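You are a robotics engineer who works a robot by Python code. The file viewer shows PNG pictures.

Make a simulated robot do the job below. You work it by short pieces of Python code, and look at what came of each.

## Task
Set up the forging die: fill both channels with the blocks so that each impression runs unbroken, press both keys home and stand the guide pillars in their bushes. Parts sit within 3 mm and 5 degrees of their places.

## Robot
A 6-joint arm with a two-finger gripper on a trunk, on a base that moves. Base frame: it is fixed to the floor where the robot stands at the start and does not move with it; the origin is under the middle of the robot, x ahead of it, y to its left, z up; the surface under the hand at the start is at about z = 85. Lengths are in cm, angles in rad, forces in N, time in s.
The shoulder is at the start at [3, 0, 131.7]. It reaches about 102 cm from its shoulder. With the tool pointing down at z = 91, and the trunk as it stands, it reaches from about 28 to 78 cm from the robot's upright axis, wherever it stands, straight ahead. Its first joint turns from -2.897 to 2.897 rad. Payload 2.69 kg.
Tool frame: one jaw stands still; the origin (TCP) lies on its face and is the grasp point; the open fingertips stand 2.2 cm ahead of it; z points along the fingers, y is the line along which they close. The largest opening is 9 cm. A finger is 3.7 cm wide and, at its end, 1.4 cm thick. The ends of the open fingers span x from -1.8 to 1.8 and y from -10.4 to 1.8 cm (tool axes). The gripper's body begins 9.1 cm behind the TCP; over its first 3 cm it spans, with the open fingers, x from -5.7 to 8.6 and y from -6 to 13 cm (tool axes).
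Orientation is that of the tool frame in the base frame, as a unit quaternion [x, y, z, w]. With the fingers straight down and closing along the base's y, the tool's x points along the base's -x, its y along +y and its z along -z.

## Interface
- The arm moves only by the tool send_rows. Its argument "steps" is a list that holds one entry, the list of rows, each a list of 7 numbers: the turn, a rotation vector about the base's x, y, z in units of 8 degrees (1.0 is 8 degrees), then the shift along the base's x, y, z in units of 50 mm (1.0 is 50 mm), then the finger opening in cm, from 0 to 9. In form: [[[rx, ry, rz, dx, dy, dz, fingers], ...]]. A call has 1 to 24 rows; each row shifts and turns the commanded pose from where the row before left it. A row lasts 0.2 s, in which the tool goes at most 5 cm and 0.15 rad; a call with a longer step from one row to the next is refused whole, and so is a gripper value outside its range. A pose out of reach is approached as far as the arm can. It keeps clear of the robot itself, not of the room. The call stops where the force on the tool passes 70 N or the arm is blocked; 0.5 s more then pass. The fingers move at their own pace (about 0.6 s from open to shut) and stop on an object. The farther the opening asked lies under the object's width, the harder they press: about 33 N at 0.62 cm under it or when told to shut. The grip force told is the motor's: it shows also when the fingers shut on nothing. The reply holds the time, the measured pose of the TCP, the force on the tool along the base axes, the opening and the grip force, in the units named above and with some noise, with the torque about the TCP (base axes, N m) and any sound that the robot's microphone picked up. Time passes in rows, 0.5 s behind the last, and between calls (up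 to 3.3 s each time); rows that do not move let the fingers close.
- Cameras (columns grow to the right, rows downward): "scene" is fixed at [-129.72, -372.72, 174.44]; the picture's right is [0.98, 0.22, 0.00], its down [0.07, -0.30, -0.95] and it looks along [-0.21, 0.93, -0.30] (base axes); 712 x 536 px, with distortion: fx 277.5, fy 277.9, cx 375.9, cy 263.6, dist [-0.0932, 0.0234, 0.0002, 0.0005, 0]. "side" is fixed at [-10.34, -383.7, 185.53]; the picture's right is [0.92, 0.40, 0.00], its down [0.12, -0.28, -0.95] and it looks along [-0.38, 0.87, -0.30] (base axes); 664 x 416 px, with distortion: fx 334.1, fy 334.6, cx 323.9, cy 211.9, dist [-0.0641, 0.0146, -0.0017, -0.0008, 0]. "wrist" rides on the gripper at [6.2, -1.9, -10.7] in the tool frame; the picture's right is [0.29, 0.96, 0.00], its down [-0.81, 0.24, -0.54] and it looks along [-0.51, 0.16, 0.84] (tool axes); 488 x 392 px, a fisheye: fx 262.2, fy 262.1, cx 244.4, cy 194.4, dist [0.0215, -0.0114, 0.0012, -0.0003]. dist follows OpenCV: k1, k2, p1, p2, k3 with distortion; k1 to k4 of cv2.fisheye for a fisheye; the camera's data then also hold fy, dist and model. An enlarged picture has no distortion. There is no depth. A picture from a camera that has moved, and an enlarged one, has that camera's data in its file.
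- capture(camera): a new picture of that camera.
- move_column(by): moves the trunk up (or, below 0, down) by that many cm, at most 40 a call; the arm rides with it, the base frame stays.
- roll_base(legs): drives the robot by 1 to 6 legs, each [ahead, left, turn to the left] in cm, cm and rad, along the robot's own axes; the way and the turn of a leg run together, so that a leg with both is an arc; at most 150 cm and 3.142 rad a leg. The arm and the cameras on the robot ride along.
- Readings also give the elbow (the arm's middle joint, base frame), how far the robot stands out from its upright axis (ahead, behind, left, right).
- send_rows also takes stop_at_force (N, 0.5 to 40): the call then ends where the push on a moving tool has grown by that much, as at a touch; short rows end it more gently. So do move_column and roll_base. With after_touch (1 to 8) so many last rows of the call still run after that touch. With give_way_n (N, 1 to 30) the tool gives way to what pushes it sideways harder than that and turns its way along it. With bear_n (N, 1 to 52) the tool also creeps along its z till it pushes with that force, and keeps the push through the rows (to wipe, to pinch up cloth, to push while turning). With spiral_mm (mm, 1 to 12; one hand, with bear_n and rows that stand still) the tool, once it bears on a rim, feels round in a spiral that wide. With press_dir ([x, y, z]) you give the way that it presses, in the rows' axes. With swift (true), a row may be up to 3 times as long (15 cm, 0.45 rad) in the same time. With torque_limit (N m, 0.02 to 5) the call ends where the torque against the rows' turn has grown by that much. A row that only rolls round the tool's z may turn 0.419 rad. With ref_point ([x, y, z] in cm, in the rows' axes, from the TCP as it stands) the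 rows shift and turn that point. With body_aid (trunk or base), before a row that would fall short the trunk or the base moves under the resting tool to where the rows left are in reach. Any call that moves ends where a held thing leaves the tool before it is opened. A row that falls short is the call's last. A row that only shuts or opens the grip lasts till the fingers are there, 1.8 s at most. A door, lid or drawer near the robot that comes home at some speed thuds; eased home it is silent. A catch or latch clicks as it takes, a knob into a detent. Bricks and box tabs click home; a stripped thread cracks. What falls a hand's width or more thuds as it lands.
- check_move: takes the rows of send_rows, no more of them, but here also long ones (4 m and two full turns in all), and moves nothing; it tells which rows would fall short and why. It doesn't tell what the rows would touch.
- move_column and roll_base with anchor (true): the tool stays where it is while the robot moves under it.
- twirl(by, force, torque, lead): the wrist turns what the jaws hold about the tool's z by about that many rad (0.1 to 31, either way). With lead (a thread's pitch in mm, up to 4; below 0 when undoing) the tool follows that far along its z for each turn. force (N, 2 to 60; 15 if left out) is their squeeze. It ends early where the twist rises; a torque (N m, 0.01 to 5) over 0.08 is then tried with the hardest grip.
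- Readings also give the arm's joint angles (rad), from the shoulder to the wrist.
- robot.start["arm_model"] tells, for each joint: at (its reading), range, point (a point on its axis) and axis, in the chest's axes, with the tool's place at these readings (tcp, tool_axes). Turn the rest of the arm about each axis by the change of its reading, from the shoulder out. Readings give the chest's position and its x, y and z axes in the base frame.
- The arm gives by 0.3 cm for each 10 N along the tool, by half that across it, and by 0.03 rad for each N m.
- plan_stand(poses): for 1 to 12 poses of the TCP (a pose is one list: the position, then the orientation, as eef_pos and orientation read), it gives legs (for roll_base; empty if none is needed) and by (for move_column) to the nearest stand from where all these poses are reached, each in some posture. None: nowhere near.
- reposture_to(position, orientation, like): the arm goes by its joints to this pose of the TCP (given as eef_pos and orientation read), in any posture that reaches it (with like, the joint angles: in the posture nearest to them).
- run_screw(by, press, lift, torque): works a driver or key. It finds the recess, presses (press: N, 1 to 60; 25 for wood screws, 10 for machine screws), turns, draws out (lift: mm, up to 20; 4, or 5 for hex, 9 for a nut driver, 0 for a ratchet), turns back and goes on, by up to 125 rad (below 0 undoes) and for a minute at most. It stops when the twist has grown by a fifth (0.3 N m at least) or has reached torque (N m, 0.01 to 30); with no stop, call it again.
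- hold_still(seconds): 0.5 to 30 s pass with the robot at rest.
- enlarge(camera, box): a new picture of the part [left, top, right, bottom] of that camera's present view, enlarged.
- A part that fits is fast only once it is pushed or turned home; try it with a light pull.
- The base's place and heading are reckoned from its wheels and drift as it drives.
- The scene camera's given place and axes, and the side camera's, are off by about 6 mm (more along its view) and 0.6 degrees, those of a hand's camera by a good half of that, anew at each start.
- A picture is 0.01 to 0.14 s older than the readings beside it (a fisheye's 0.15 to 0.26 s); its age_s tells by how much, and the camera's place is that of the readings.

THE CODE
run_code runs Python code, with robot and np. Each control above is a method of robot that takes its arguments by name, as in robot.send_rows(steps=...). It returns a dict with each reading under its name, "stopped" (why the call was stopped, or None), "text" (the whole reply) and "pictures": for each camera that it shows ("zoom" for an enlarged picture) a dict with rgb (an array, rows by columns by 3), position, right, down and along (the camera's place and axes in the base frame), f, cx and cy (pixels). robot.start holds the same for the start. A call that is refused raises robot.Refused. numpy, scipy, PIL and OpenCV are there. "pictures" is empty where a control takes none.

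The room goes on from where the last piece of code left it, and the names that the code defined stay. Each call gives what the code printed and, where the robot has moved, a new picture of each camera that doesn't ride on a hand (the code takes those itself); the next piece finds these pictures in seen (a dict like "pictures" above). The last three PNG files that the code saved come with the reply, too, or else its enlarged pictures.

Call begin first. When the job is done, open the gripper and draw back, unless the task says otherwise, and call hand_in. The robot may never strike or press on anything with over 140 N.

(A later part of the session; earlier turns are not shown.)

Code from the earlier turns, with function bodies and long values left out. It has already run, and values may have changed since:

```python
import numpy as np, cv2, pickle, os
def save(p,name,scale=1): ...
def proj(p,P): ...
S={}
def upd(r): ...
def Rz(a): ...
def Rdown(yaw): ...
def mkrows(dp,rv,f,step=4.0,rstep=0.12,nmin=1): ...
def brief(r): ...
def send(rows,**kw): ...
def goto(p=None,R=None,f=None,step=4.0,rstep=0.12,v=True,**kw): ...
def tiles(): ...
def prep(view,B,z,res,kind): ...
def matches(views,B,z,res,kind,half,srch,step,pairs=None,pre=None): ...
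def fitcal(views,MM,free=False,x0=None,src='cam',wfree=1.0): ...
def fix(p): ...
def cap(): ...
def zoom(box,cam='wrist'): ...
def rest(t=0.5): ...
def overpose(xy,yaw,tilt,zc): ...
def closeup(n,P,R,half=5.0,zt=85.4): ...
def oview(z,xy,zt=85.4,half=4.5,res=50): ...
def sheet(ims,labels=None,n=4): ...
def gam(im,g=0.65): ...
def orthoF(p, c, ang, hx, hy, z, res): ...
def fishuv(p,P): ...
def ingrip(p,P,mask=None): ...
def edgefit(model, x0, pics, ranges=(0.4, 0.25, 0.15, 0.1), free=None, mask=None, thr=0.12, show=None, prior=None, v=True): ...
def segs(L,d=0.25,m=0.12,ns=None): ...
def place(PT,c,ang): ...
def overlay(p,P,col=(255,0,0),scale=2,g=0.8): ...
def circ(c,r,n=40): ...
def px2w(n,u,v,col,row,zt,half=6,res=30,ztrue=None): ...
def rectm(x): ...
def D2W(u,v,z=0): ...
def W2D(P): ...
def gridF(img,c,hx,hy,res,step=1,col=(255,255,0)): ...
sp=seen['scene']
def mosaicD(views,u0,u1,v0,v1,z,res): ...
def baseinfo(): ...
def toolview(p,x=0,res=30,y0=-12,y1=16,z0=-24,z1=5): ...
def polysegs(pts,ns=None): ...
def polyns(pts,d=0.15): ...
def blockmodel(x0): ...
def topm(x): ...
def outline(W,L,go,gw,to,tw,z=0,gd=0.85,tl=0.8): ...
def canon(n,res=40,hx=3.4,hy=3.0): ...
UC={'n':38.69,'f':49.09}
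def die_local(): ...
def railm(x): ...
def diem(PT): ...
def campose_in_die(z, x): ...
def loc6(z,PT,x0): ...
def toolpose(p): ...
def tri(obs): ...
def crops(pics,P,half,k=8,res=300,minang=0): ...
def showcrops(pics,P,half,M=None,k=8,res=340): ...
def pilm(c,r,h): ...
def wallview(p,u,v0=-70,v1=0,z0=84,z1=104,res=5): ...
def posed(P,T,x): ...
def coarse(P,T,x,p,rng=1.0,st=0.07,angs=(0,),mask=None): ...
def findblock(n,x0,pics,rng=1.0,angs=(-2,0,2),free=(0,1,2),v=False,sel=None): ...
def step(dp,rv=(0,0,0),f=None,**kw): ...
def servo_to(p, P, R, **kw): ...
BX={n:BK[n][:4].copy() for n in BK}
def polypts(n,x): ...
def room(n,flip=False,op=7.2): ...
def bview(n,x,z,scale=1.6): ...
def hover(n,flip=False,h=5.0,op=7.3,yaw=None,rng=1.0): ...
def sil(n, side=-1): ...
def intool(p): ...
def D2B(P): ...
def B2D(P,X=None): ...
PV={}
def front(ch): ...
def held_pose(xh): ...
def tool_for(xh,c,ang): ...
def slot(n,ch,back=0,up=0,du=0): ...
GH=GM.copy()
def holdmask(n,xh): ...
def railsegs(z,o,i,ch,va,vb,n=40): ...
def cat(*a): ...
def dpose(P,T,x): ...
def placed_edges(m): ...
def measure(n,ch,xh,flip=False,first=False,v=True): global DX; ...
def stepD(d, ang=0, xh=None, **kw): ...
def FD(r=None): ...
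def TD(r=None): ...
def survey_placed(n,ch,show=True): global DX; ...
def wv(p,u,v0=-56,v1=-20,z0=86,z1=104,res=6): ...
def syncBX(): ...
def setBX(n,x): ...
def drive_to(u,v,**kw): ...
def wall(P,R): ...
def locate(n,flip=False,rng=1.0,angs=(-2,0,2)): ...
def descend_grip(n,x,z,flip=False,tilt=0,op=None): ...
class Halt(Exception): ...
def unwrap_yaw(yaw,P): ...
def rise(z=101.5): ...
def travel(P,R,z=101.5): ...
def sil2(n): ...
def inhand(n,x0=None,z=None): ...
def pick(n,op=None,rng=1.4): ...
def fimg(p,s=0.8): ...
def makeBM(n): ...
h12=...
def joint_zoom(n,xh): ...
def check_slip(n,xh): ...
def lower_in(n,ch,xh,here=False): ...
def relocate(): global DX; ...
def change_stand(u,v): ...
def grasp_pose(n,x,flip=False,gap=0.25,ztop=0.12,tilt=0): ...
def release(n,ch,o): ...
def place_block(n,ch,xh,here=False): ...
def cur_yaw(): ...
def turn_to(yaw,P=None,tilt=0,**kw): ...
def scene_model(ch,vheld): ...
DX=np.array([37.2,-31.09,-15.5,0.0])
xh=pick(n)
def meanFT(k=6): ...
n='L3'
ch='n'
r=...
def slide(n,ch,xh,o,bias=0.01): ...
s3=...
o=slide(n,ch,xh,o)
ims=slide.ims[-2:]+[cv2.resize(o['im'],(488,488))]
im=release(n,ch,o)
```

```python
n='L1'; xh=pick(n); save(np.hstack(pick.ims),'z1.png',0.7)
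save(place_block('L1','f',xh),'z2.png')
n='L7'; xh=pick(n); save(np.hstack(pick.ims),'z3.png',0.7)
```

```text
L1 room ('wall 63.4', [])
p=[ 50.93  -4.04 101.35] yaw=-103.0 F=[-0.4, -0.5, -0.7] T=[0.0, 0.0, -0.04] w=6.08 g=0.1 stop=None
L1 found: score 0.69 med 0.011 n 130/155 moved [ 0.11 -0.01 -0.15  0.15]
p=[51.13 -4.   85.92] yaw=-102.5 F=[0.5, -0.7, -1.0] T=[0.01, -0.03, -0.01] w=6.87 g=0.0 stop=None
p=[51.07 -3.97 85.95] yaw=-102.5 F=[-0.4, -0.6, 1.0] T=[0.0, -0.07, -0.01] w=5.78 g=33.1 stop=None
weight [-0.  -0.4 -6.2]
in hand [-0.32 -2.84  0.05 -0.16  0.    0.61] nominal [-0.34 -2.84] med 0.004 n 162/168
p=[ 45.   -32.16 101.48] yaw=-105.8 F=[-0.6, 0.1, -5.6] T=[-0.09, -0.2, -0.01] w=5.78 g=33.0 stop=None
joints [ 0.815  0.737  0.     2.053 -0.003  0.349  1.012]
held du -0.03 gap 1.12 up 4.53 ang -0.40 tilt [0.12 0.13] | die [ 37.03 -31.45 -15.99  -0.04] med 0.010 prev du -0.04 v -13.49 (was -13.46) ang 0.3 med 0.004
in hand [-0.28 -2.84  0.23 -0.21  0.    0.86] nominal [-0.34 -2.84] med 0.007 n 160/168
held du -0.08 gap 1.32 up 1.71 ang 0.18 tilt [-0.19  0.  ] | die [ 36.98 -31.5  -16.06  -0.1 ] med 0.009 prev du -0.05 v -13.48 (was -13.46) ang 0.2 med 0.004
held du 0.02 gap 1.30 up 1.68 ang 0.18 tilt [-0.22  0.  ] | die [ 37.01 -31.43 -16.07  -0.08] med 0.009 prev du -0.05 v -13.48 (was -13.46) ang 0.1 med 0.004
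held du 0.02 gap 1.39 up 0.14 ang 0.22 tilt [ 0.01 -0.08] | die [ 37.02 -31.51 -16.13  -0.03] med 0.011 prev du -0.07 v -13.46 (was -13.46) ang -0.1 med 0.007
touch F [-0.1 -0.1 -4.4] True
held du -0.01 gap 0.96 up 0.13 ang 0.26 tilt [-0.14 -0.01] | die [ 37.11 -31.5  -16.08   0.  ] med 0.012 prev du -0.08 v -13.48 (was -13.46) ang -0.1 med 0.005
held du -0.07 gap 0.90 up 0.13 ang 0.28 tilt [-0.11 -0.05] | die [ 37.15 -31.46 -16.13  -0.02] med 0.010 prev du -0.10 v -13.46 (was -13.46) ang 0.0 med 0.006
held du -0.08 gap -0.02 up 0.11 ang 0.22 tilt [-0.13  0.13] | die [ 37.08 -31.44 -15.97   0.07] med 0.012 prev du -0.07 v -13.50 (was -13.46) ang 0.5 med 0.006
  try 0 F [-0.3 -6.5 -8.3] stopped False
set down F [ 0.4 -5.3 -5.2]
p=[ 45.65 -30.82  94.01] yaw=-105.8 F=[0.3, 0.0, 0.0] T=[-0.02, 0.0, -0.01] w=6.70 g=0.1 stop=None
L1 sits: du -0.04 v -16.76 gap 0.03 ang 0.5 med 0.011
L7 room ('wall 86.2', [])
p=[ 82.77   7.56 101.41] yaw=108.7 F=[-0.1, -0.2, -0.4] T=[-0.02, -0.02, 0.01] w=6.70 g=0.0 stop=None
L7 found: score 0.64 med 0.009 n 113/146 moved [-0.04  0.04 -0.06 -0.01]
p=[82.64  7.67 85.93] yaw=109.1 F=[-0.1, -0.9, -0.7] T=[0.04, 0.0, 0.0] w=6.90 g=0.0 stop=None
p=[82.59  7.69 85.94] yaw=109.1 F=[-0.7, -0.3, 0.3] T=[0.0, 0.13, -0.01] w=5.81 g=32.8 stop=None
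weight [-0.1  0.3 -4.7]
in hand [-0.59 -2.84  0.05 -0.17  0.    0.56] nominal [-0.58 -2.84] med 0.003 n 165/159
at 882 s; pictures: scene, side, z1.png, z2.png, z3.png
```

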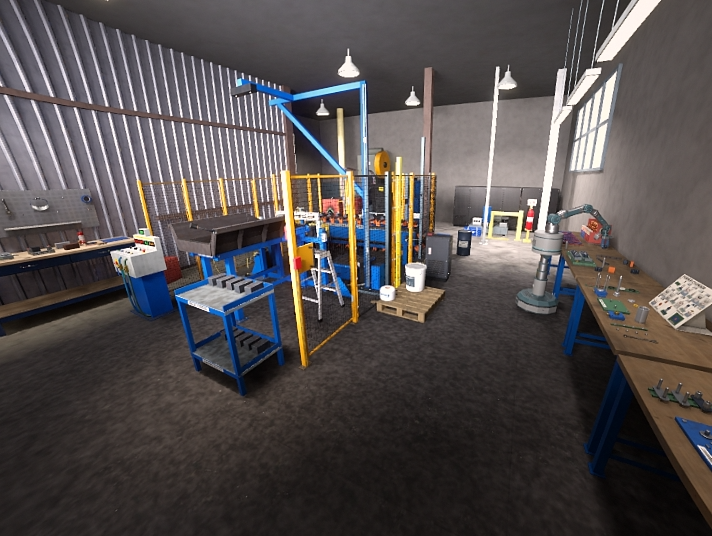

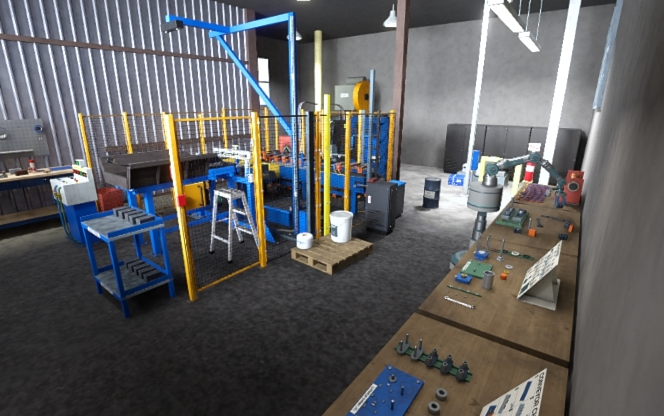

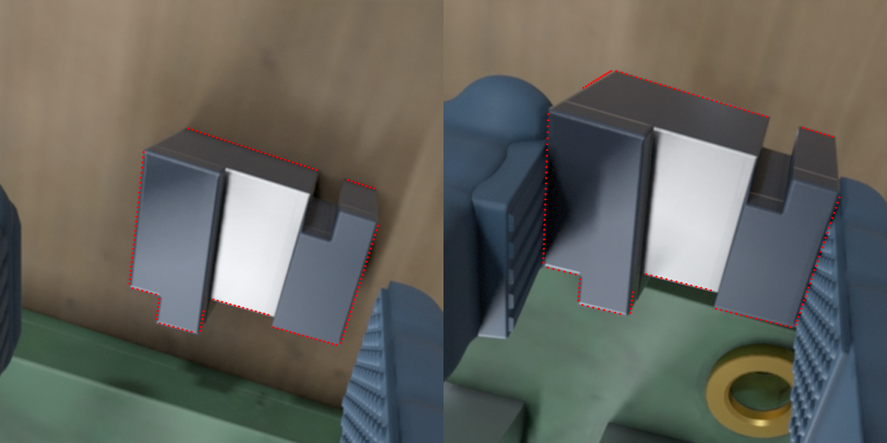

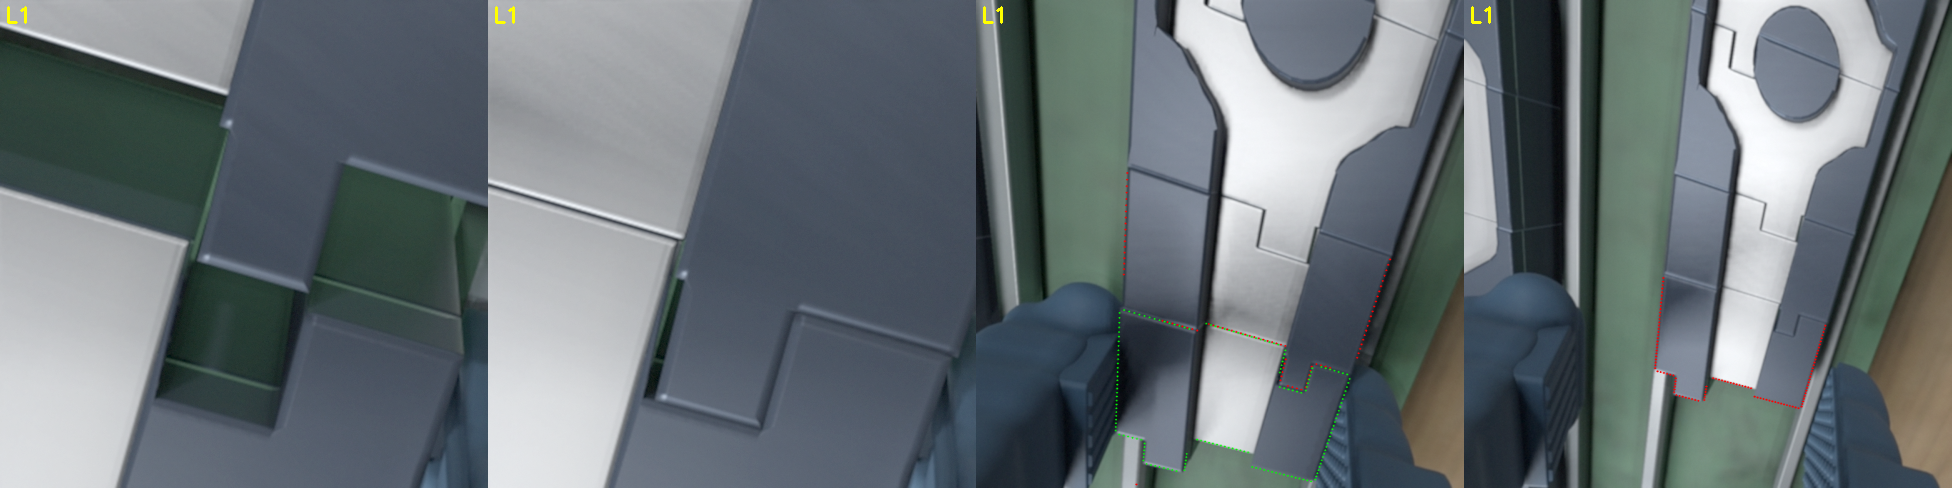

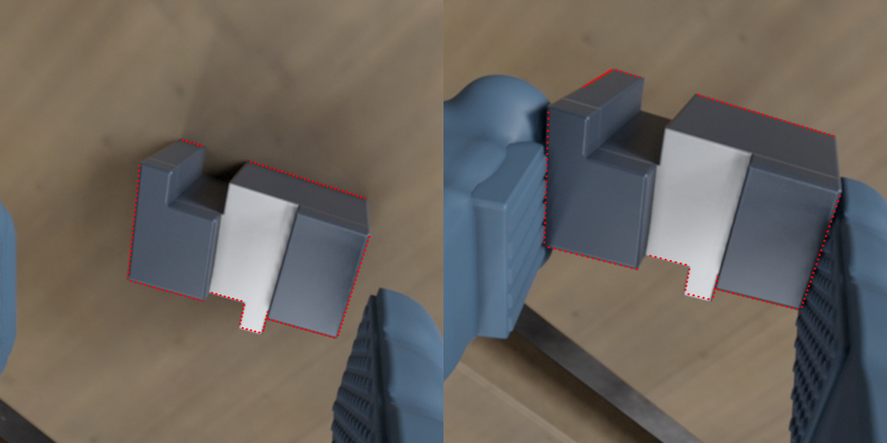

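```python
save(place_block('L7','f',xh),'z2.png')
def relocate(mask=None):
    global DX
    mask=GH if mask is None else mask
    b=B2D([*baseinfo()[:2],0]); v=float(np.clip(b[1],-27,-18))
    travel(D2B([54,v,0]),Rdown(DX[2]-90),z=104); rest(); pc=cap()
    T=[zoom([60,0,270,210]),zoom([110,185,255,330]),zoom([270,10,460,200])]
    P,Tt=scene_model('f',0)
    q=dict(pc); x4=DX.copy()
    x4,s=coarse(P-[44,-20,0],Tt,DX,pc,1.4,0.1,angs=(-0.7,0,0.7),mask=mask)
    x=edgefit(lambda x:dpose(P,Tt,x),np.r_[x4,0,0],T,ranges=(0.4,0.3,0.2,0.12),free=[0,1,2],mask=mask,v=False)
    print('die moved by',np.round(x[:3]-DX[:3],2),'med %.3f n %d'%(edgefit.med,edgefit.n)); 
    Q=dpose(P,Tt,x)[0]; relocate.im=overlay(pc,Q[~ingrip(pc,Q,mask)],scale=1.5)
    if edgefit.med>0.04: save(relocate.im,'w.png'); raise Halt('die not found')
    DX=np.r_[x[:3],0.0]; syncBX()
rise(101.5)
r=upd(robot.move_column(by=6.5)); print(brief(r),r['chest position'])
travel(D2B([58,-4,0]),Rdown(DX[2]-90),z=106)
r=drive_to(9.5,-15); relocate()
r=drive_to(13.3,-15,stop_at_force=10); print(r['stopped'])
relocate(); save(relocate.im,'w.png')
P,R=grasp_pose('R2',BX['R2']); print(B2D([*baseinfo()[:2],0]),room('R2',False,6.6))
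uv=proj(sp,D2B([30,-15,88])); save(zoom([uv[0]-25,uv[1]-20,uv[0]+25,uv[1]+18],'scene'),'z1.png')
```

```text
p=[ 44.17 -35.4  101.65] yaw=-106.0 F=[0.2, 0.5, -5.6] T=[-0.04, -0.12, 0.04] w=5.81 g=32.8 stop=None
joints [0.876 0.764 0.    1.974 0.002 0.405 0.941]
held du 0.21 gap 1.23 up 4.48 ang -0.03 tilt [ 0.35 -0.2 ] | die [ 37.08 -31.53 -15.97  -0.03] med 0.009 prev du -0.06 v -16.78 (was -16.76) ang 0.5 med 0.007
in hand [-0.6  -2.84  0.12 -0.14  0.    0.54] nominal [-0.58 -2.84] med 0.004 n 164/159
held du -0.03 gap 1.27 up 4.48 ang 0.03 tilt [ 0.21 -0.2 ] | die [ 37.06 -31.46 -15.91   0.02] med 0.008 prev du -0.07 v -16.78 (was -16.76) ang 0.6 med 0.008
held du -0.02 gap 1.26 up 1.70 ang 0.01 tilt [ 0.25 -0.19] | die [ 37.1  -31.46 -15.91   0.02] med 0.008 prev du -0.07 v -16.78 (was -16.76) ang 0.2 med 0.004
held du -0.01 gap 1.32 up 0.02 ang 0.04 tilt [ 0.32 -0.27] | die [ 37.06 -31.52 -15.97  -0.04] med 0.008 prev du -0.07 v -16.74 (was -16.76) ang 0.2 med 0.003
touch F [-0.1 -0.1 -4.8] True
held du 0.04 gap 0.90 up 0.22 ang -0.07 tilt [ 0.32 -0.24] | die [ 36.96 -31.6  -15.83  -0.09] med 0.008 prev du 0.01 v -16.56 (was -16.76) ang 0.1 med 0.003
held du 0.06 gap -0.01 up 0.14 ang -0.03 tilt [ 0.25 -0.12] | die [ 36.99 -31.59 -15.89  -0.15] med 0.008 prev du 0.02 v -16.57 (was -16.76) ang 0.2 med 0.005
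  try 0 F [-0.2 -0.6 -5. ] stopped True
set down F [ 0.1  0.1 -4.9]
p=[ 44.64 -34.43  93.94] yaw=-106.0 F=[1.0, 0.0, 0.2] T=[0.0, -0.03, 0.01] w=6.70 g=0.1 stop=None
L7 sits: du -0.06 v -19.87 gap -0.20 ang 0.1 med 0.005
p=[ 44.65 -34.41 107.87] yaw=-106.0 F=[-0.4, 0.4, -0.9] T=[0.01, 0.0, 0.01] w=6.70 g=0.1 stop=None [10.95, 3.24, 130.21]
p=[ 54.85 -20.09 106.19] yaw=-106.1 F=[-0.3, 0.1, -0.7] T=[0.03, 0.0, 0.0] w=6.70 g=0.0 stop=None
base [  9.5 -15.5] p=[ 49.42 -41.7  106.07] yaw=-106.1 F=[0.8, -1.4, -0.8] T=[0.03, 0.02, -0.01] w=6.70 g=0.1 stop=None
p=[ 47.17 -32.47 104.06] yaw=-105.9 F=[0.4, 0.5, -0.5] T=[0.04, 0.02, 0.0] w=6.70 g=0.0 stop=None
die moved by [-0.11 -0.37 -0.13] med 0.024 n 201
base [ 14.  -15.1] p=[ 50.74 -33.41 104.12] yaw=-106.0 F=[0.2, 0.0, -0.1] T=[0.01, -0.01, -0.02] w=6.70 g=0.1 stop=None
None
p=[ 47.18 -32.86 103.88] yaw=-106.0 F=[1.2, -0.2, -0.1] T=[0.01, 0.02, -0.02] w=6.70 g=0.1 stop=None
die moved by [0.18 0.32 0.08] med 0.025 n 179
[ 13.90116407 -15.40493206   0.        ] ('wall 98.0', [('K1', 'mov', np.float64(1.9))])
at 925 s; pictures: scene, side, z2.png, w.png, z1.png
```

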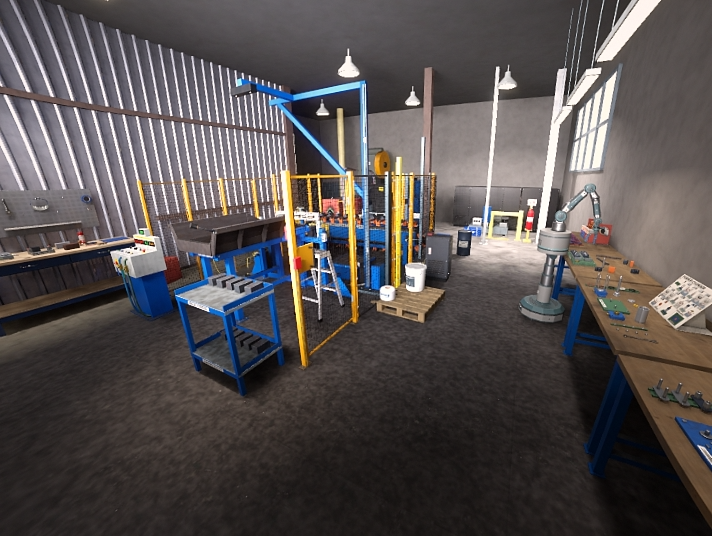

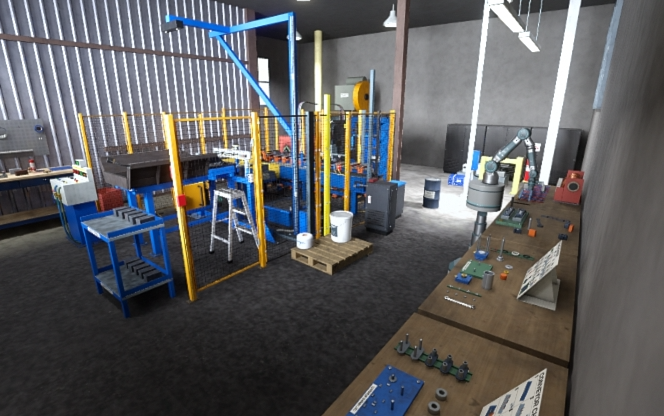

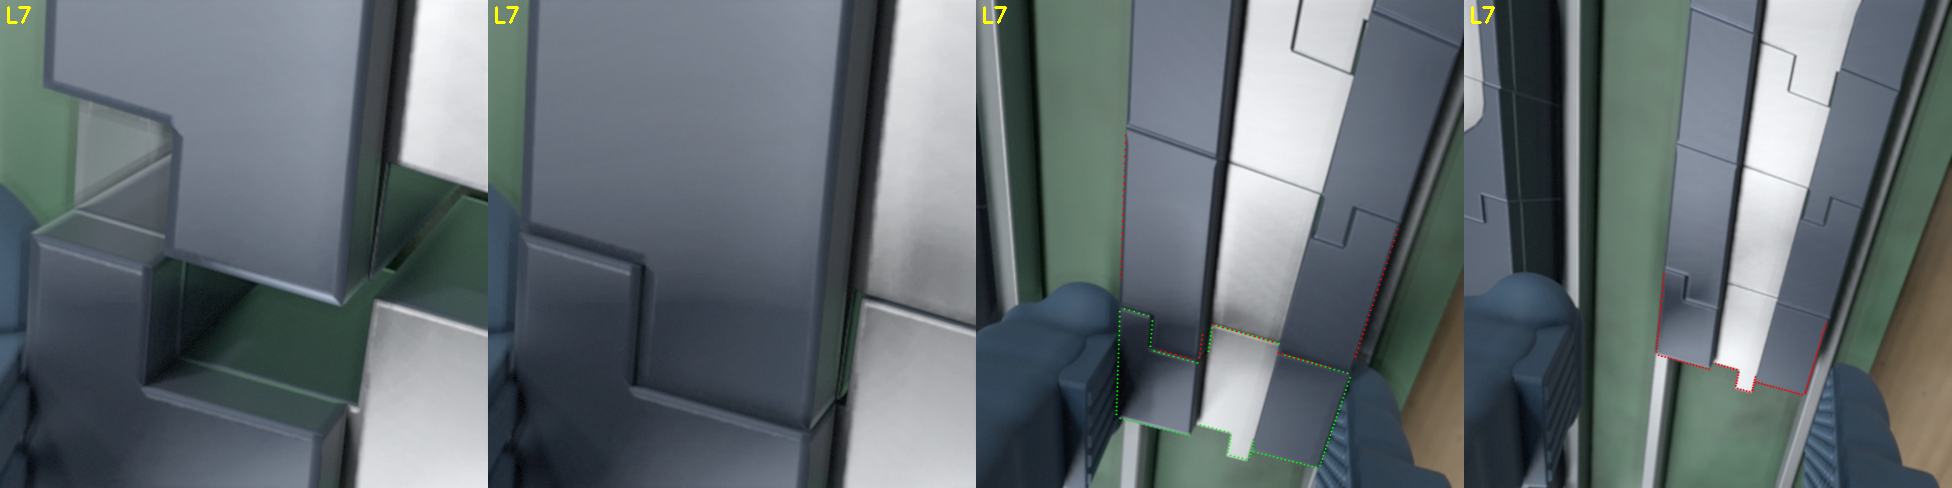

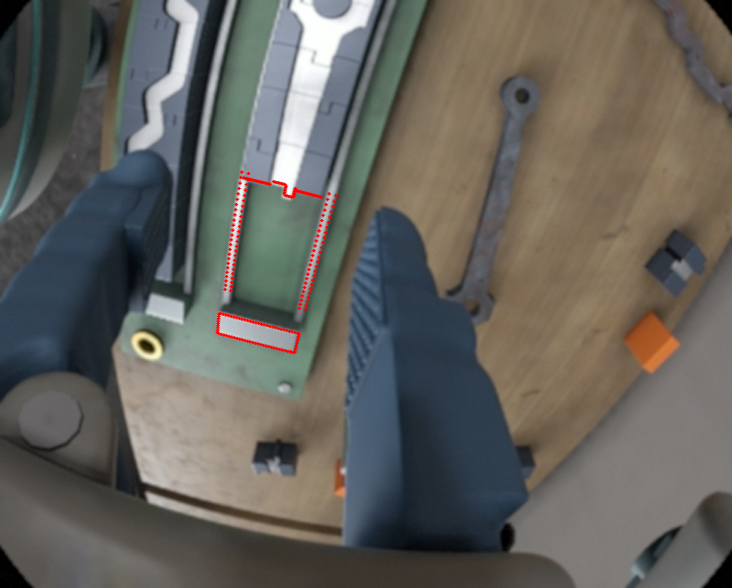

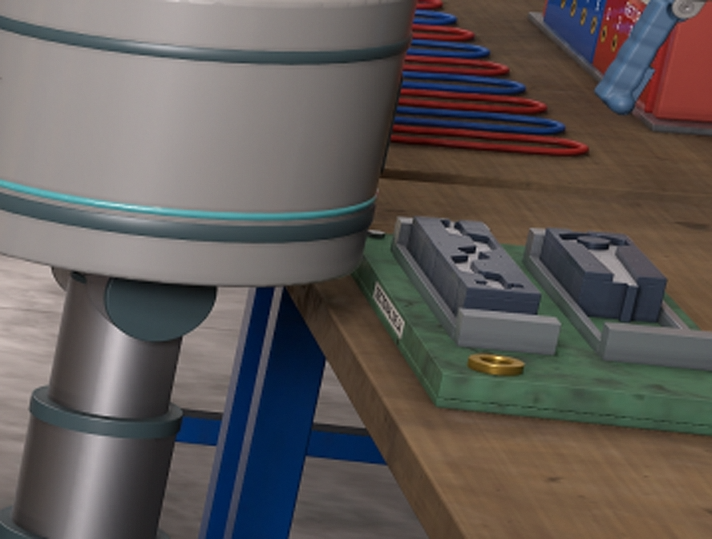

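```python
PV['L7'][1]=-20.05
n='R2'; syncBX(); P,R=grasp_pose(n,BX[n])
travel(P-8*Rz(DX[2])[:,0],R,z=98)
r=goto(P+[0,0,8],R,step=1.0,stop_at_force=6)
if r['stopped']: raise Halt(r['text'])
xh=pick(n,op=6.6,here=True); save(np.hstack(pick.ims),'z1.png')
```

```text
p=[ 75.66 -37.22  98.07] yaw=-31.0 F=[0.0, 0.6, -0.7] T=[-0.04, -0.04, -0.02] w=6.70 g=0.0 stop=None
p=[ 83.25 -39.6   93.84] yaw=-30.6 F=[0.3, -0.7, -0.6] T=[-0.02, 0.01, -0.03] w=6.70 g=0.1 stop=None
R2 room ('wall 98.0', [('K1', 'mov', np.float64(1.9))])
R2 found: score 0.62 med 0.002 n 132/151 moved [ 0.01 -0.08  0.89  0.2 ]
p=[ 83.13 -39.51  85.75] yaw=-29.8 F=[0.6, -0.9, -0.5] T=[0.0, 0.0, -0.03] w=6.53 g=0.0 stop=None
p=[ 83.05 -39.47  85.53] yaw=-29.9 F=[-1.7, -1.6, 1.2] T=[-0.11, -0.14, -0.07] w=5.81 g=33.0 stop=None
weight [-0.2  0.2 -5.6]
in hand [-0.28 -2.84  0.18  0.06  0.    0.93] nominal [-0.38 -2.84] med 0.004 n 170/164
at 941 s; pictures: scene, side, z1.png
```

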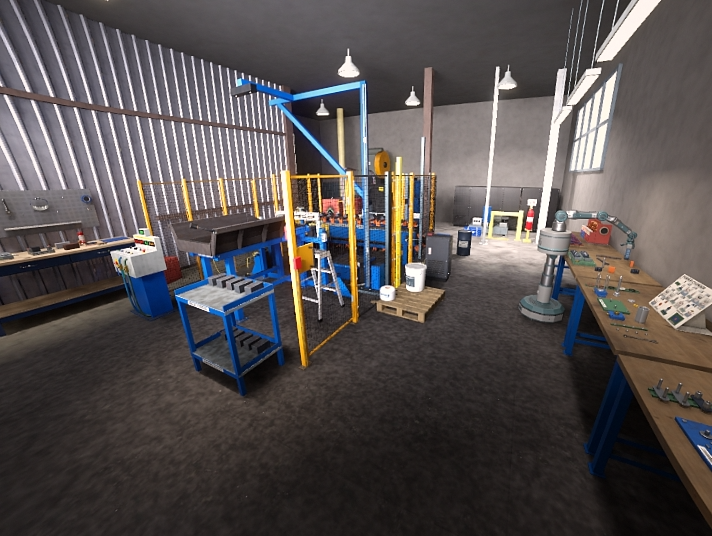

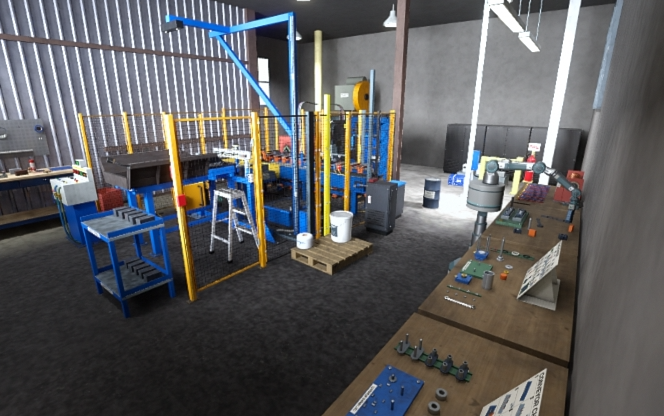

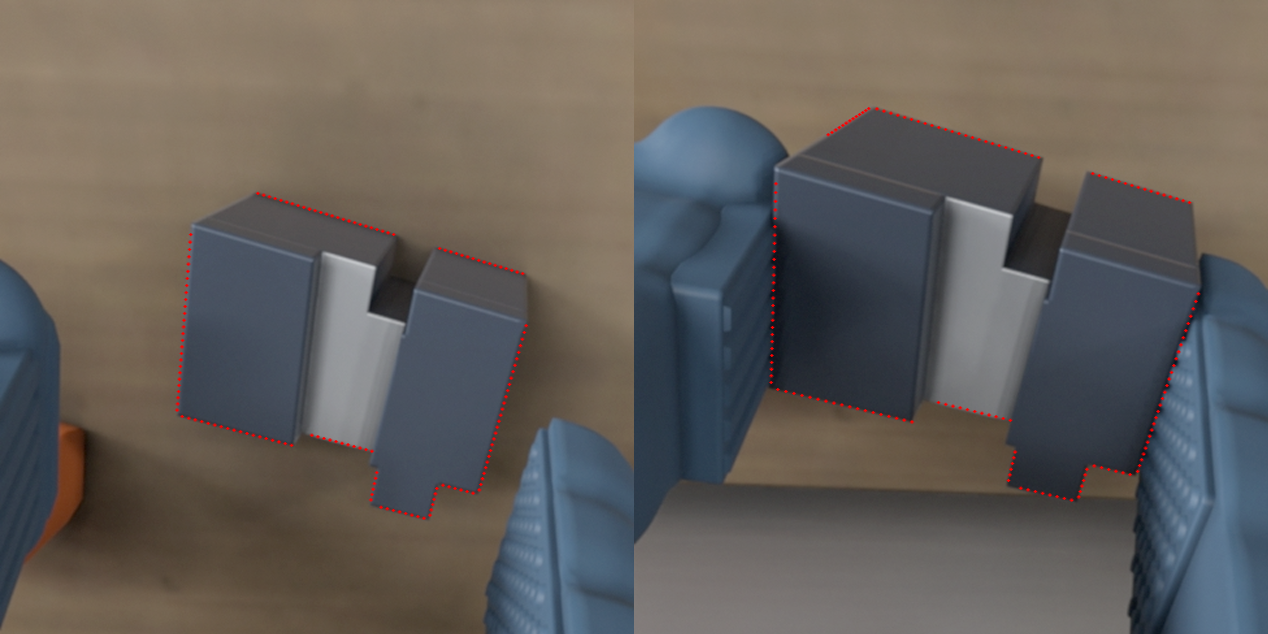

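```python
rise(98); goto(S['p']-10*Rz(DX[2])[:,0]+[0,0,6],step=2.5)
travel(D2B([62,-8,0]),Rdown(DX[2]-90),z=109)
r=drive_to(8.3,-15); r=drive_to(8.3,-45)
mk=holdmask('R2',xh); relocate(mk); save(relocate.im,'w.png')
b=B2D([*baseinfo()[:2],0]); print(b)
if b[0]<10.2:
    rise(109); r=upd(robot.move_column(by=-6.5)); print(brief(r),r['chest position'])
save(place_block('R2','f',xh),'z2.png')
```

```text
p=[ 73.28 -36.64 104.11] yaw=-29.8 F=[-0.5, 0.4, -5.9] T=[0.14, -0.1, 0.01] w=5.81 g=33.2 stop=None
p=[ 57.79 -25.34 108.89] yaw=-105.8 F=[0.4, -0.2, -6.6] T=[-0.06, -0.14, 0.02] w=5.81 g=33.2 stop=None
base [  8.1 -14.6] p=[ 52.72 -23.42 108.86] yaw=-106.4 F=[0.5, -0.4, -5.8] T=[-0.05, -0.18, 0.0] w=5.81 g=32.7 stop=None
base [  7.7 -44.6] p=[ 44.25 -52.42 109.06] yaw=-106.4 F=[0.0, 0.8, -5.5] T=[-0.04, -0.15, 0.0] w=5.81 g=33.7 stop=None
p=[ 44.68 -41.27 103.86] yaw=-105.8 F=[-0.8, 0.3, -5.5] T=[-0.03, -0.17, 0.0] w=5.81 g=33.0 stop=None
die moved by [-0.03 -0.39 -0.16] med 0.010 n 95
[  7.71312841 -44.31071294   0.        ]
p=[ 44.7  -41.31 102.49] yaw=-105.8 F=[0.1, -0.5, -6.1] T=[-0.08, -0.19, 0.01] w=5.81 g=33.0 stop=None [-3.91, -45.68, 123.73]
p=[ 43.23 -39.12 101.47] yaw=-106.5 F=[-0.2, -0.1, -6.0] T=[-0.07, -0.2, 0.01] w=5.81 g=33.0 stop=None
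joints [-0.183  0.716  0.     2.121  0.002  0.298  2.005]
held du 0.02 gap 1.35 up 4.55 ang -0.03 tilt [-0.13 -0.21] | die [ 37.03 -31.85 -16.29  -0.  ] med 0.007 prev du -0.07 v -20.07 (was -20.05) ang -0.1 med 0.005
in hand [-0.27 -2.84  0.04  0.09  0.    1.08] nominal [-0.38 -2.84] med 0.008 n 168/164
held du 0.00 gap 1.27 up 1.74 ang -0.04 tilt [-0.12 -0.14] | die [ 37.03 -31.97 -16.22  -0.12] med 0.007 prev du -0.05 v -20.07 (was -20.05) ang -0.1 med 0.005
held du -0.01 gap 1.36 up 0.06 ang 0.05 tilt [-0.19 -0.26] | die [ 37.15 -32.05 -16.23  -0.08] med 0.008 prev du -0.06 v -20.03 (was -20.05) ang -0.2 med 0.004
touch F [-0.1  0.3 -5.8] True
held du 0.11 gap 0.83 up 0.15 ang -0.03 tilt [-0.18 -0.12] | die [ 36.95 -32.1  -16.2   -0.07] med 0.006 prev du -0.03 v -19.90 (was -20.05) ang -0.2 med 0.005
held du 0.00 gap 0.85 up 0.16 ang -0.06 tilt [-0.25 -0.18] | die [ 37.04 -32.04 -16.28  -0.15] med 0.006 prev du -0.02 v -19.90 (was -20.05) ang -0.2 med 0.005
held du -0.00 gap 0.85 up 0.16 ang -0.04 tilt [-0.25 -0.18] | die [ 37.04 -32.04 -16.29  -0.15] med 0.007 prev du -0.03 v -19.91 (was -20.05) ang -0.2 med 0.005
held du -0.00 gap -0.04 up 0.17 ang 0.01 tilt [-0.25  0.12] | die [ 36.88 -32.19 -16.14  -0.17] med 0.006 prev du -0.01 v -19.93 (was -20.05) ang -0.2 med 0.004
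  try 0 F [ 3.7 -5.6 -5.7] stopped False
set down F [ 2.8 -4.8 -6. ]
p=[ 43.79 -37.58  93.69] yaw=-106.4 F=[0.0, 0.4, 0.2] T=[-0.01, 0.02, 0.04] w=6.64 g=0.1 stop=None
R2 sits: du -0.01 v -23.17 gap -0.15 ang -0.4 med 0.010
at 985 s; pictures: scene, side, w.png, z2.png
```

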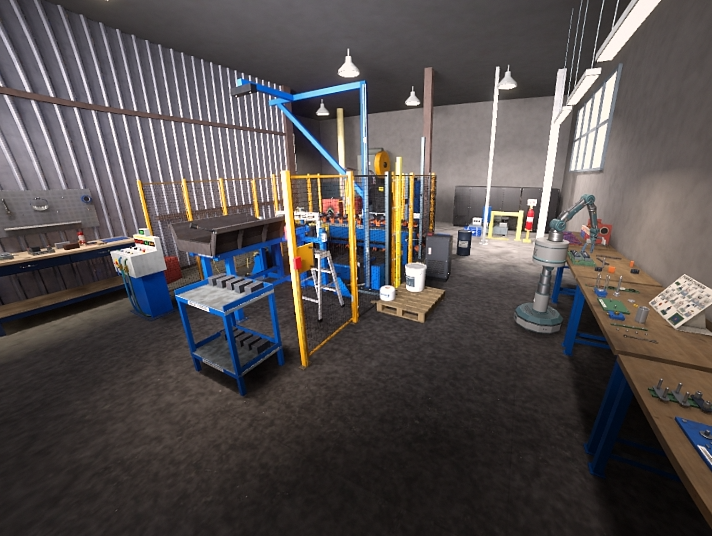

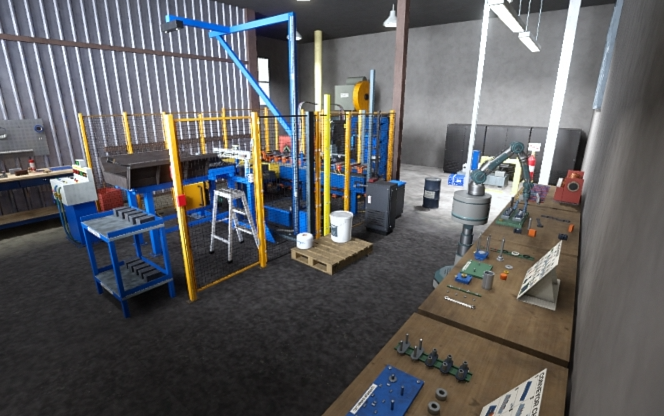

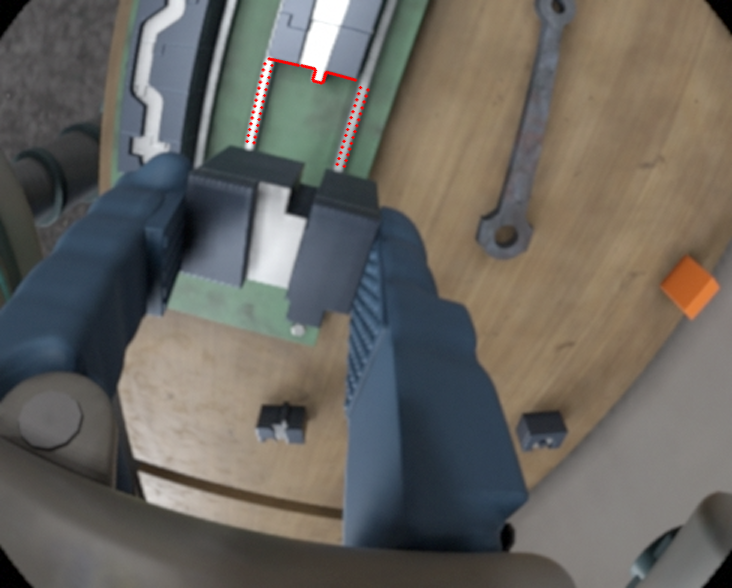

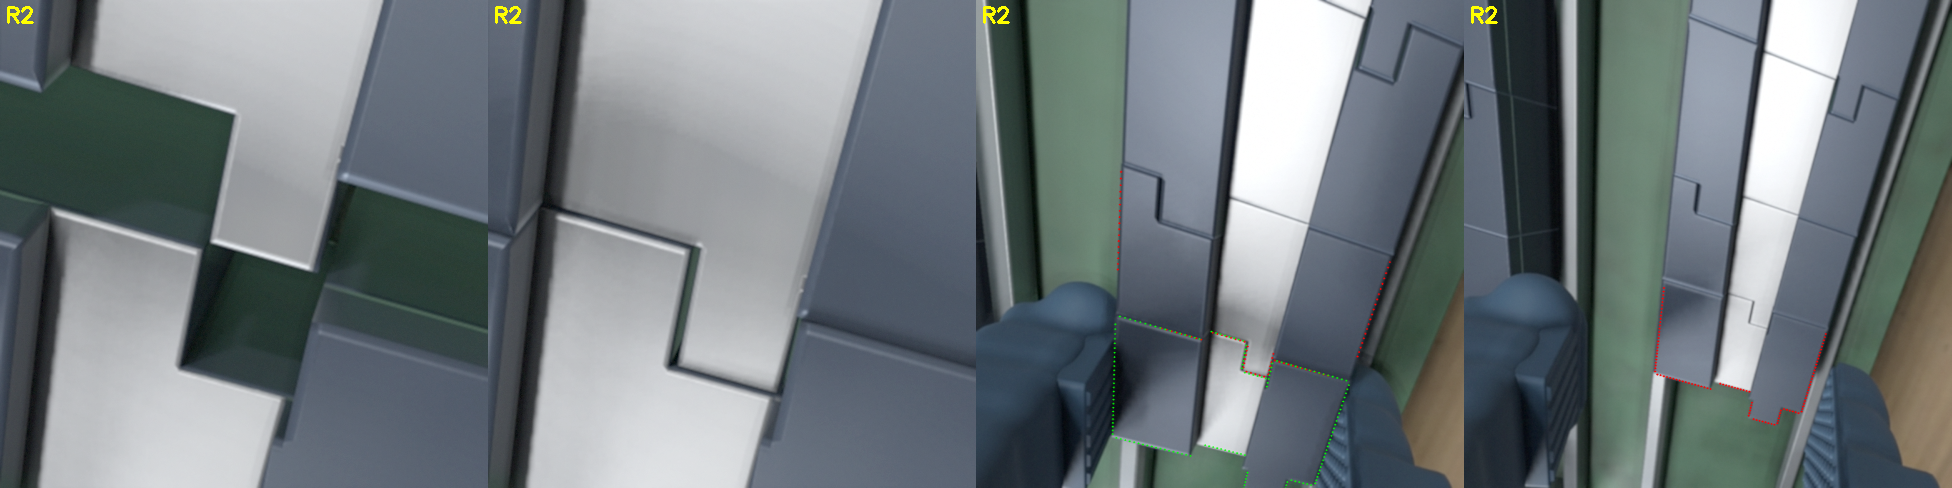

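```python
PV['R2'][1]=-23.3; DX[:2]+=0.13*Rz(DX[2])[:2,1]
n='R8'; xh=pick(n,op=6.6); save(np.hstack(pick.ims),'z1.png',0.7)
save(place_block('R8','f',xh),'z2.png')
n='R6'; xh=pick(n,op=6.7); save(np.hstack(pick.ims),'z3.png',0.7)
```

```text
R8 room ('wall 60.2', [])
p=[ 31.64 -73.79 101.44] yaw=91.3 F=[1.0, -0.4, -0.1] T=[0.06, 0.0, -0.02] w=6.64 g=0.2 stop=None
R8 found: score 0.63 med 0.010 n 108/139 moved [-0.04  0.06 -0.18  0.11]
p=[ 31.52 -73.6   85.78] yaw=91.1 F=[-0.2, -0.9, -0.3] T=[0.02, 0.04, 0.03] w=6.64 g=0.0 stop=None
p=[ 31.48 -73.63  85.73] yaw=91.1 F=[1.4, 0.6, 0.6] T=[-0.03, -0.01, 0.0] w=5.87 g=32.9 stop=None
weight [ 0.2 -0.1 -4.4]
in hand [-0.75 -2.84  0.17  0.02  0.    0.49] nominal [-0.68 -2.84] med 0.003 n 157/152
p=[ 42.4  -42.56 101.61] yaw=-106.6 F=[0.1, -0.5, -4.2] T=[-0.06, -0.14, -0.05] w=5.87 g=32.4 stop=None
joints [-0.108  0.709  0.     2.161 -0.002  0.271  1.936]
held du -0.06 gap 1.38 up 4.26 ang -0.14 tilt [0.18 0.14] | die [ 37.05 -31.95 -16.25  -0.03] med 0.007 prev du -0.08 v -23.33 (was -23.30) ang -0.1 med 0.005
in hand [-0.74 -2.84  0.12  0.03  0.    0.61] nominal [-0.68 -2.84] med 0.005 n 146/152
held du 0.05 gap 1.37 up 1.76 ang 0.22 tilt [0.01 0.15] | die [ 37.02 -32.01 -16.1    0.07] med 0.009 prev du -0.04 v -23.31 (was -23.30) ang -0.2 med 0.003
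held du -0.09 gap 1.31 up 1.79 ang 0.28 tilt [0.03 0.23] | die [ 36.93 -32.08 -16.09   0.04] med 0.007 prev du -0.06 v -23.32 (was -23.30) ang -0.2 med 0.004
held du 0.07 gap 1.35 up 1.74 ang 0.22 tilt [0.06 0.16] | die [ 36.98 -31.99 -16.14  -0.15] med 0.007 prev du -0.04 v -23.32 (was -23.30) ang -0.3 med 0.003
held du -0.04 gap 1.34 up 0.11 ang 0.36 tilt [0.02 0.07] | die [ 37.14 -31.91 -16.22  -0.06] med 0.007 prev du -0.05 v -23.30 (was -23.30) ang -0.4 med 0.008
touch F [ 0.1 -0.2 -4.6] True
held du -0.06 gap 0.98 up 0.07 ang 0.35 tilt [-0.06  0.12] | die [ 37.03 -31.88 -16.24  -0.15] med 0.006 prev du -0.06 v -23.31 (was -23.30) ang -0.4 med 0.009
held du -0.01 gap -0.03 up 0.16 ang 0.22 tilt [-0.03  0.15] | die [ 36.92 -32.11 -16.22  -0.06] med 0.005 prev du -0.02 v -23.20 (was -23.30) ang 0.3 med 0.008
  try 0 F [ 1.5 -6.3 -5.2] stopped False
set down F [ 2.1 -5.4 -3.9]
p=[ 42.76 -41.06  93.93] yaw=-106.0 F=[-0.9, 0.5, 0.4] T=[0.0, -0.01, -0.04] w=6.71 g=0.0 stop=None
R8 sits: du -0.08 v -26.34 gap -0.13 ang 0.4 med 0.011
R6 room ('wall 94.0', [])
p=[ 65.76 -76.79 101.39] yaw=90.4 F=[0.6, 0.1, -1.0] T=[-0.01, 0.01, 0.01] w=6.71 g=0.1 stop=None
R6 found: score 0.66 med 0.011 n 113/151 moved [ 0.4   0.25 -0.11  0.14]
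p=[ 66.05 -76.47  85.78] yaw=89.7 F=[-0.1, 0.0, 0.2] T=[0.01, -0.03, 0.02] w=6.71 g=0.0 stop=None
p=[ 66.01 -76.38  85.83] yaw=89.7 F=[0.8, 0.8, 1.5] T=[0.07, 0.01, -0.03] w=5.79 g=32.8 stop=None
weight [-0.3 -0.4 -6.2]
in hand [-0.27 -2.84  0.09 -0.07  0.    0.94] nominal [-0.24 -2.84] med 0.001 n 166/164
at 1055 s; pictures: scene, side, z1.png, z2.png, z3.png
```

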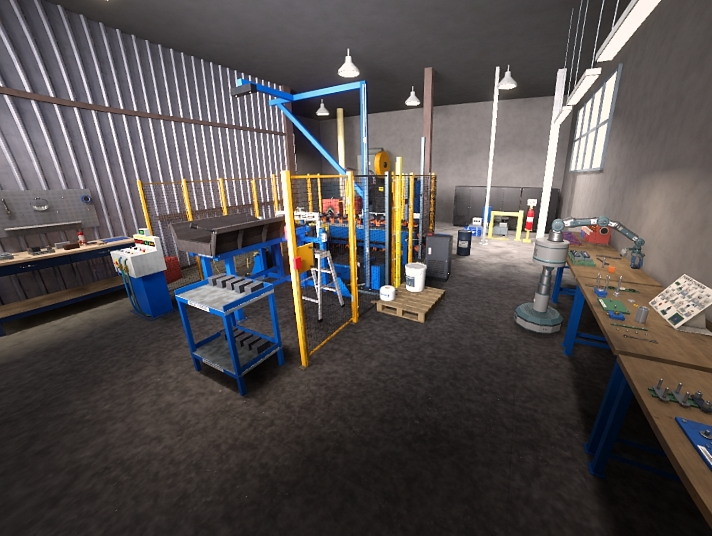

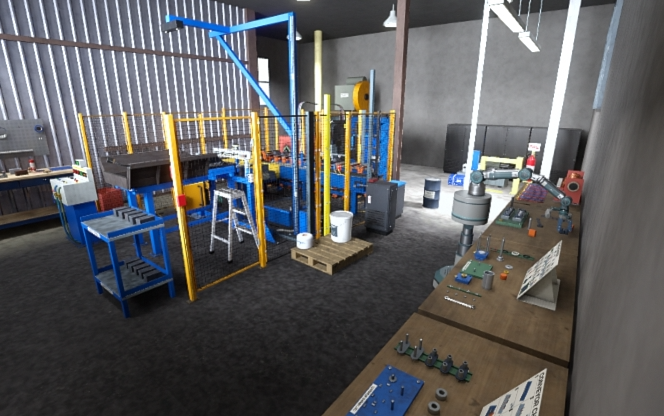

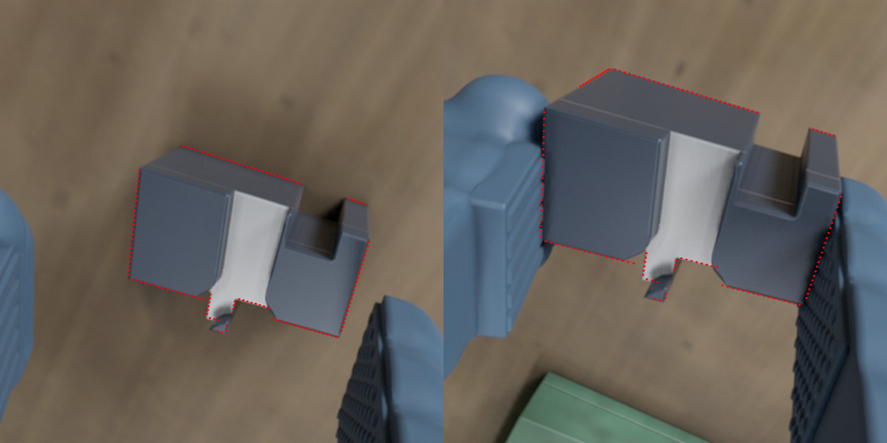

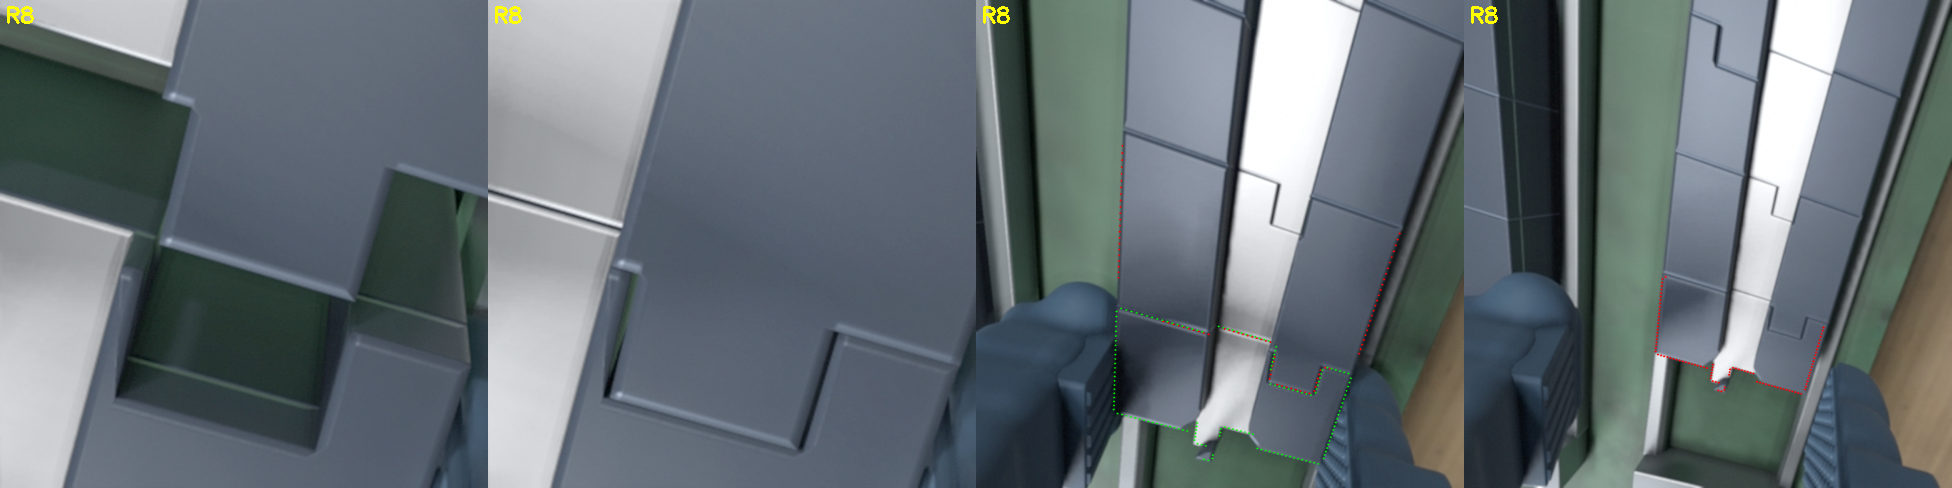

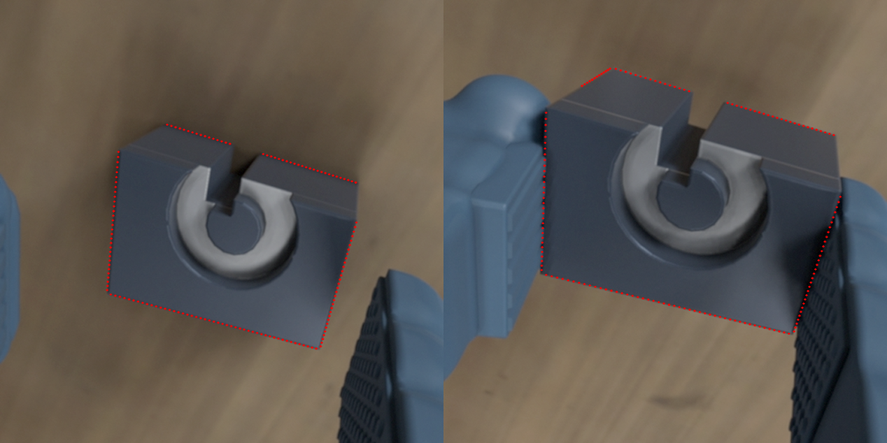

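```python
PV['R8'][1]=-26.45; DX[:2]+=0.11*Rz(DX[2])[:2,1]
save(place_block('R6','f',xh),'z2.png')
```

```text
p=[ 41.17 -45.25 101.33] yaw=-106.0 F=[-0.6, 0.8, -6.5] T=[-0.02, -0.18, 0.01] w=5.79 g=33.7 stop=None
joints [-0.04   0.695  0.     2.192  0.014  0.251  1.855]
held du -0.02 gap 1.55 up 4.34 ang -0.36 tilt [-0.07 -0.26] | die [ 37.12 -32.06 -16.29   0.04] med 0.010 prev du -0.09 v -26.48 (was -26.45) ang 0.2 med 0.009
in hand [-0.25 -2.84  0.21 -0.07  0.    1.01] nominal [-0.24 -2.84] med 0.003 n 172/164
held du -0.07 gap 1.16 up 4.35 ang 0.22 tilt [0.13 0.15] | die [ 37.07 -31.99 -16.17   0.04] med 0.010 prev du -0.09 v -26.49 (was -26.45) ang 0.2 med 0.008
held du 0.04 gap 1.27 up 1.79 ang 0.23 tilt [ 0.18 -0.04] | die [ 37.06 -31.98 -16.24  -0.09] med 0.005 prev du -0.06 v -26.46 (was -26.45) ang 0.3 med 0.004
held du 0.05 gap 1.27 up 1.79 ang 0.18 tilt [ 0.18 -0.04] | die [ 37.05 -31.98 -16.2   -0.09] med 0.006 prev du -0.05 v -26.46 (was -26.45) ang 0.2 med 0.004
held du -0.06 gap 1.23 up 1.78 ang 0.24 tilt [ 0.24 -0.01] | die [ 36.87 -32.09 -16.31  -0.19] med 0.006 prev du -0.05 v -26.46 (was -26.45) ang 0.3 med 0.005
held du -0.01 gap 1.31 up 0.10 ang 0.20 tilt [0.16 0.07] | die [ 36.97 -31.99 -16.26  -0.05] med 0.007 prev du -0.05 v -26.43 (was -26.45) ang 0.2 med 0.004
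touch F [ 0.3 -0.1 -6.2] True
held du -0.03 gap 0.95 up 0.08 ang 0.14 tilt [0.13 0.06] | die [ 37.1  -32.09 -16.21  -0.03] med 0.008 prev du -0.08 v -26.45 (was -26.45) ang 0.0 med 0.006
held du -0.03 gap 0.95 up 0.08 ang 0.14 tilt [0.13 0.06] | die [ 37.1  -32.09 -16.22  -0.04] med 0.007 prev du -0.07 v -26.45 (was -26.45) ang 0.0 med 0.006
held du -0.07 gap 0.93 up 0.06 ang 0.06 tilt [-0.07  0.13] | die [ 37.11 -32.08 -16.27  -0.09] med 0.007 prev du -0.08 v -26.46 (was -26.45) ang 0.0 med 0.004
held du -0.02 gap -0.05 up 0.17 ang 0.18 tilt [0.04 0.28] | die [ 36.94 -32.14 -16.24  -0.12] med 0.003 prev du -0.04 v -26.39 (was -26.45) ang 0.0 med 0.006
  try 0 F [ 2.9 -5.5 -6.1] stopped False
set down F [ 2.3 -4.5 -5.8]
p=[ 41.8  -43.81  93.85] yaw=-106.3 F=[0.3, -0.5, -0.7] T=[0.03, 0.02, 0.01] w=6.72 g=0.0 stop=None
R6 sits: du -0.08 v -29.67 gap -0.10 ang -0.0 med 0.002
at 1093 s; pictures: scene, side, z2.png
```

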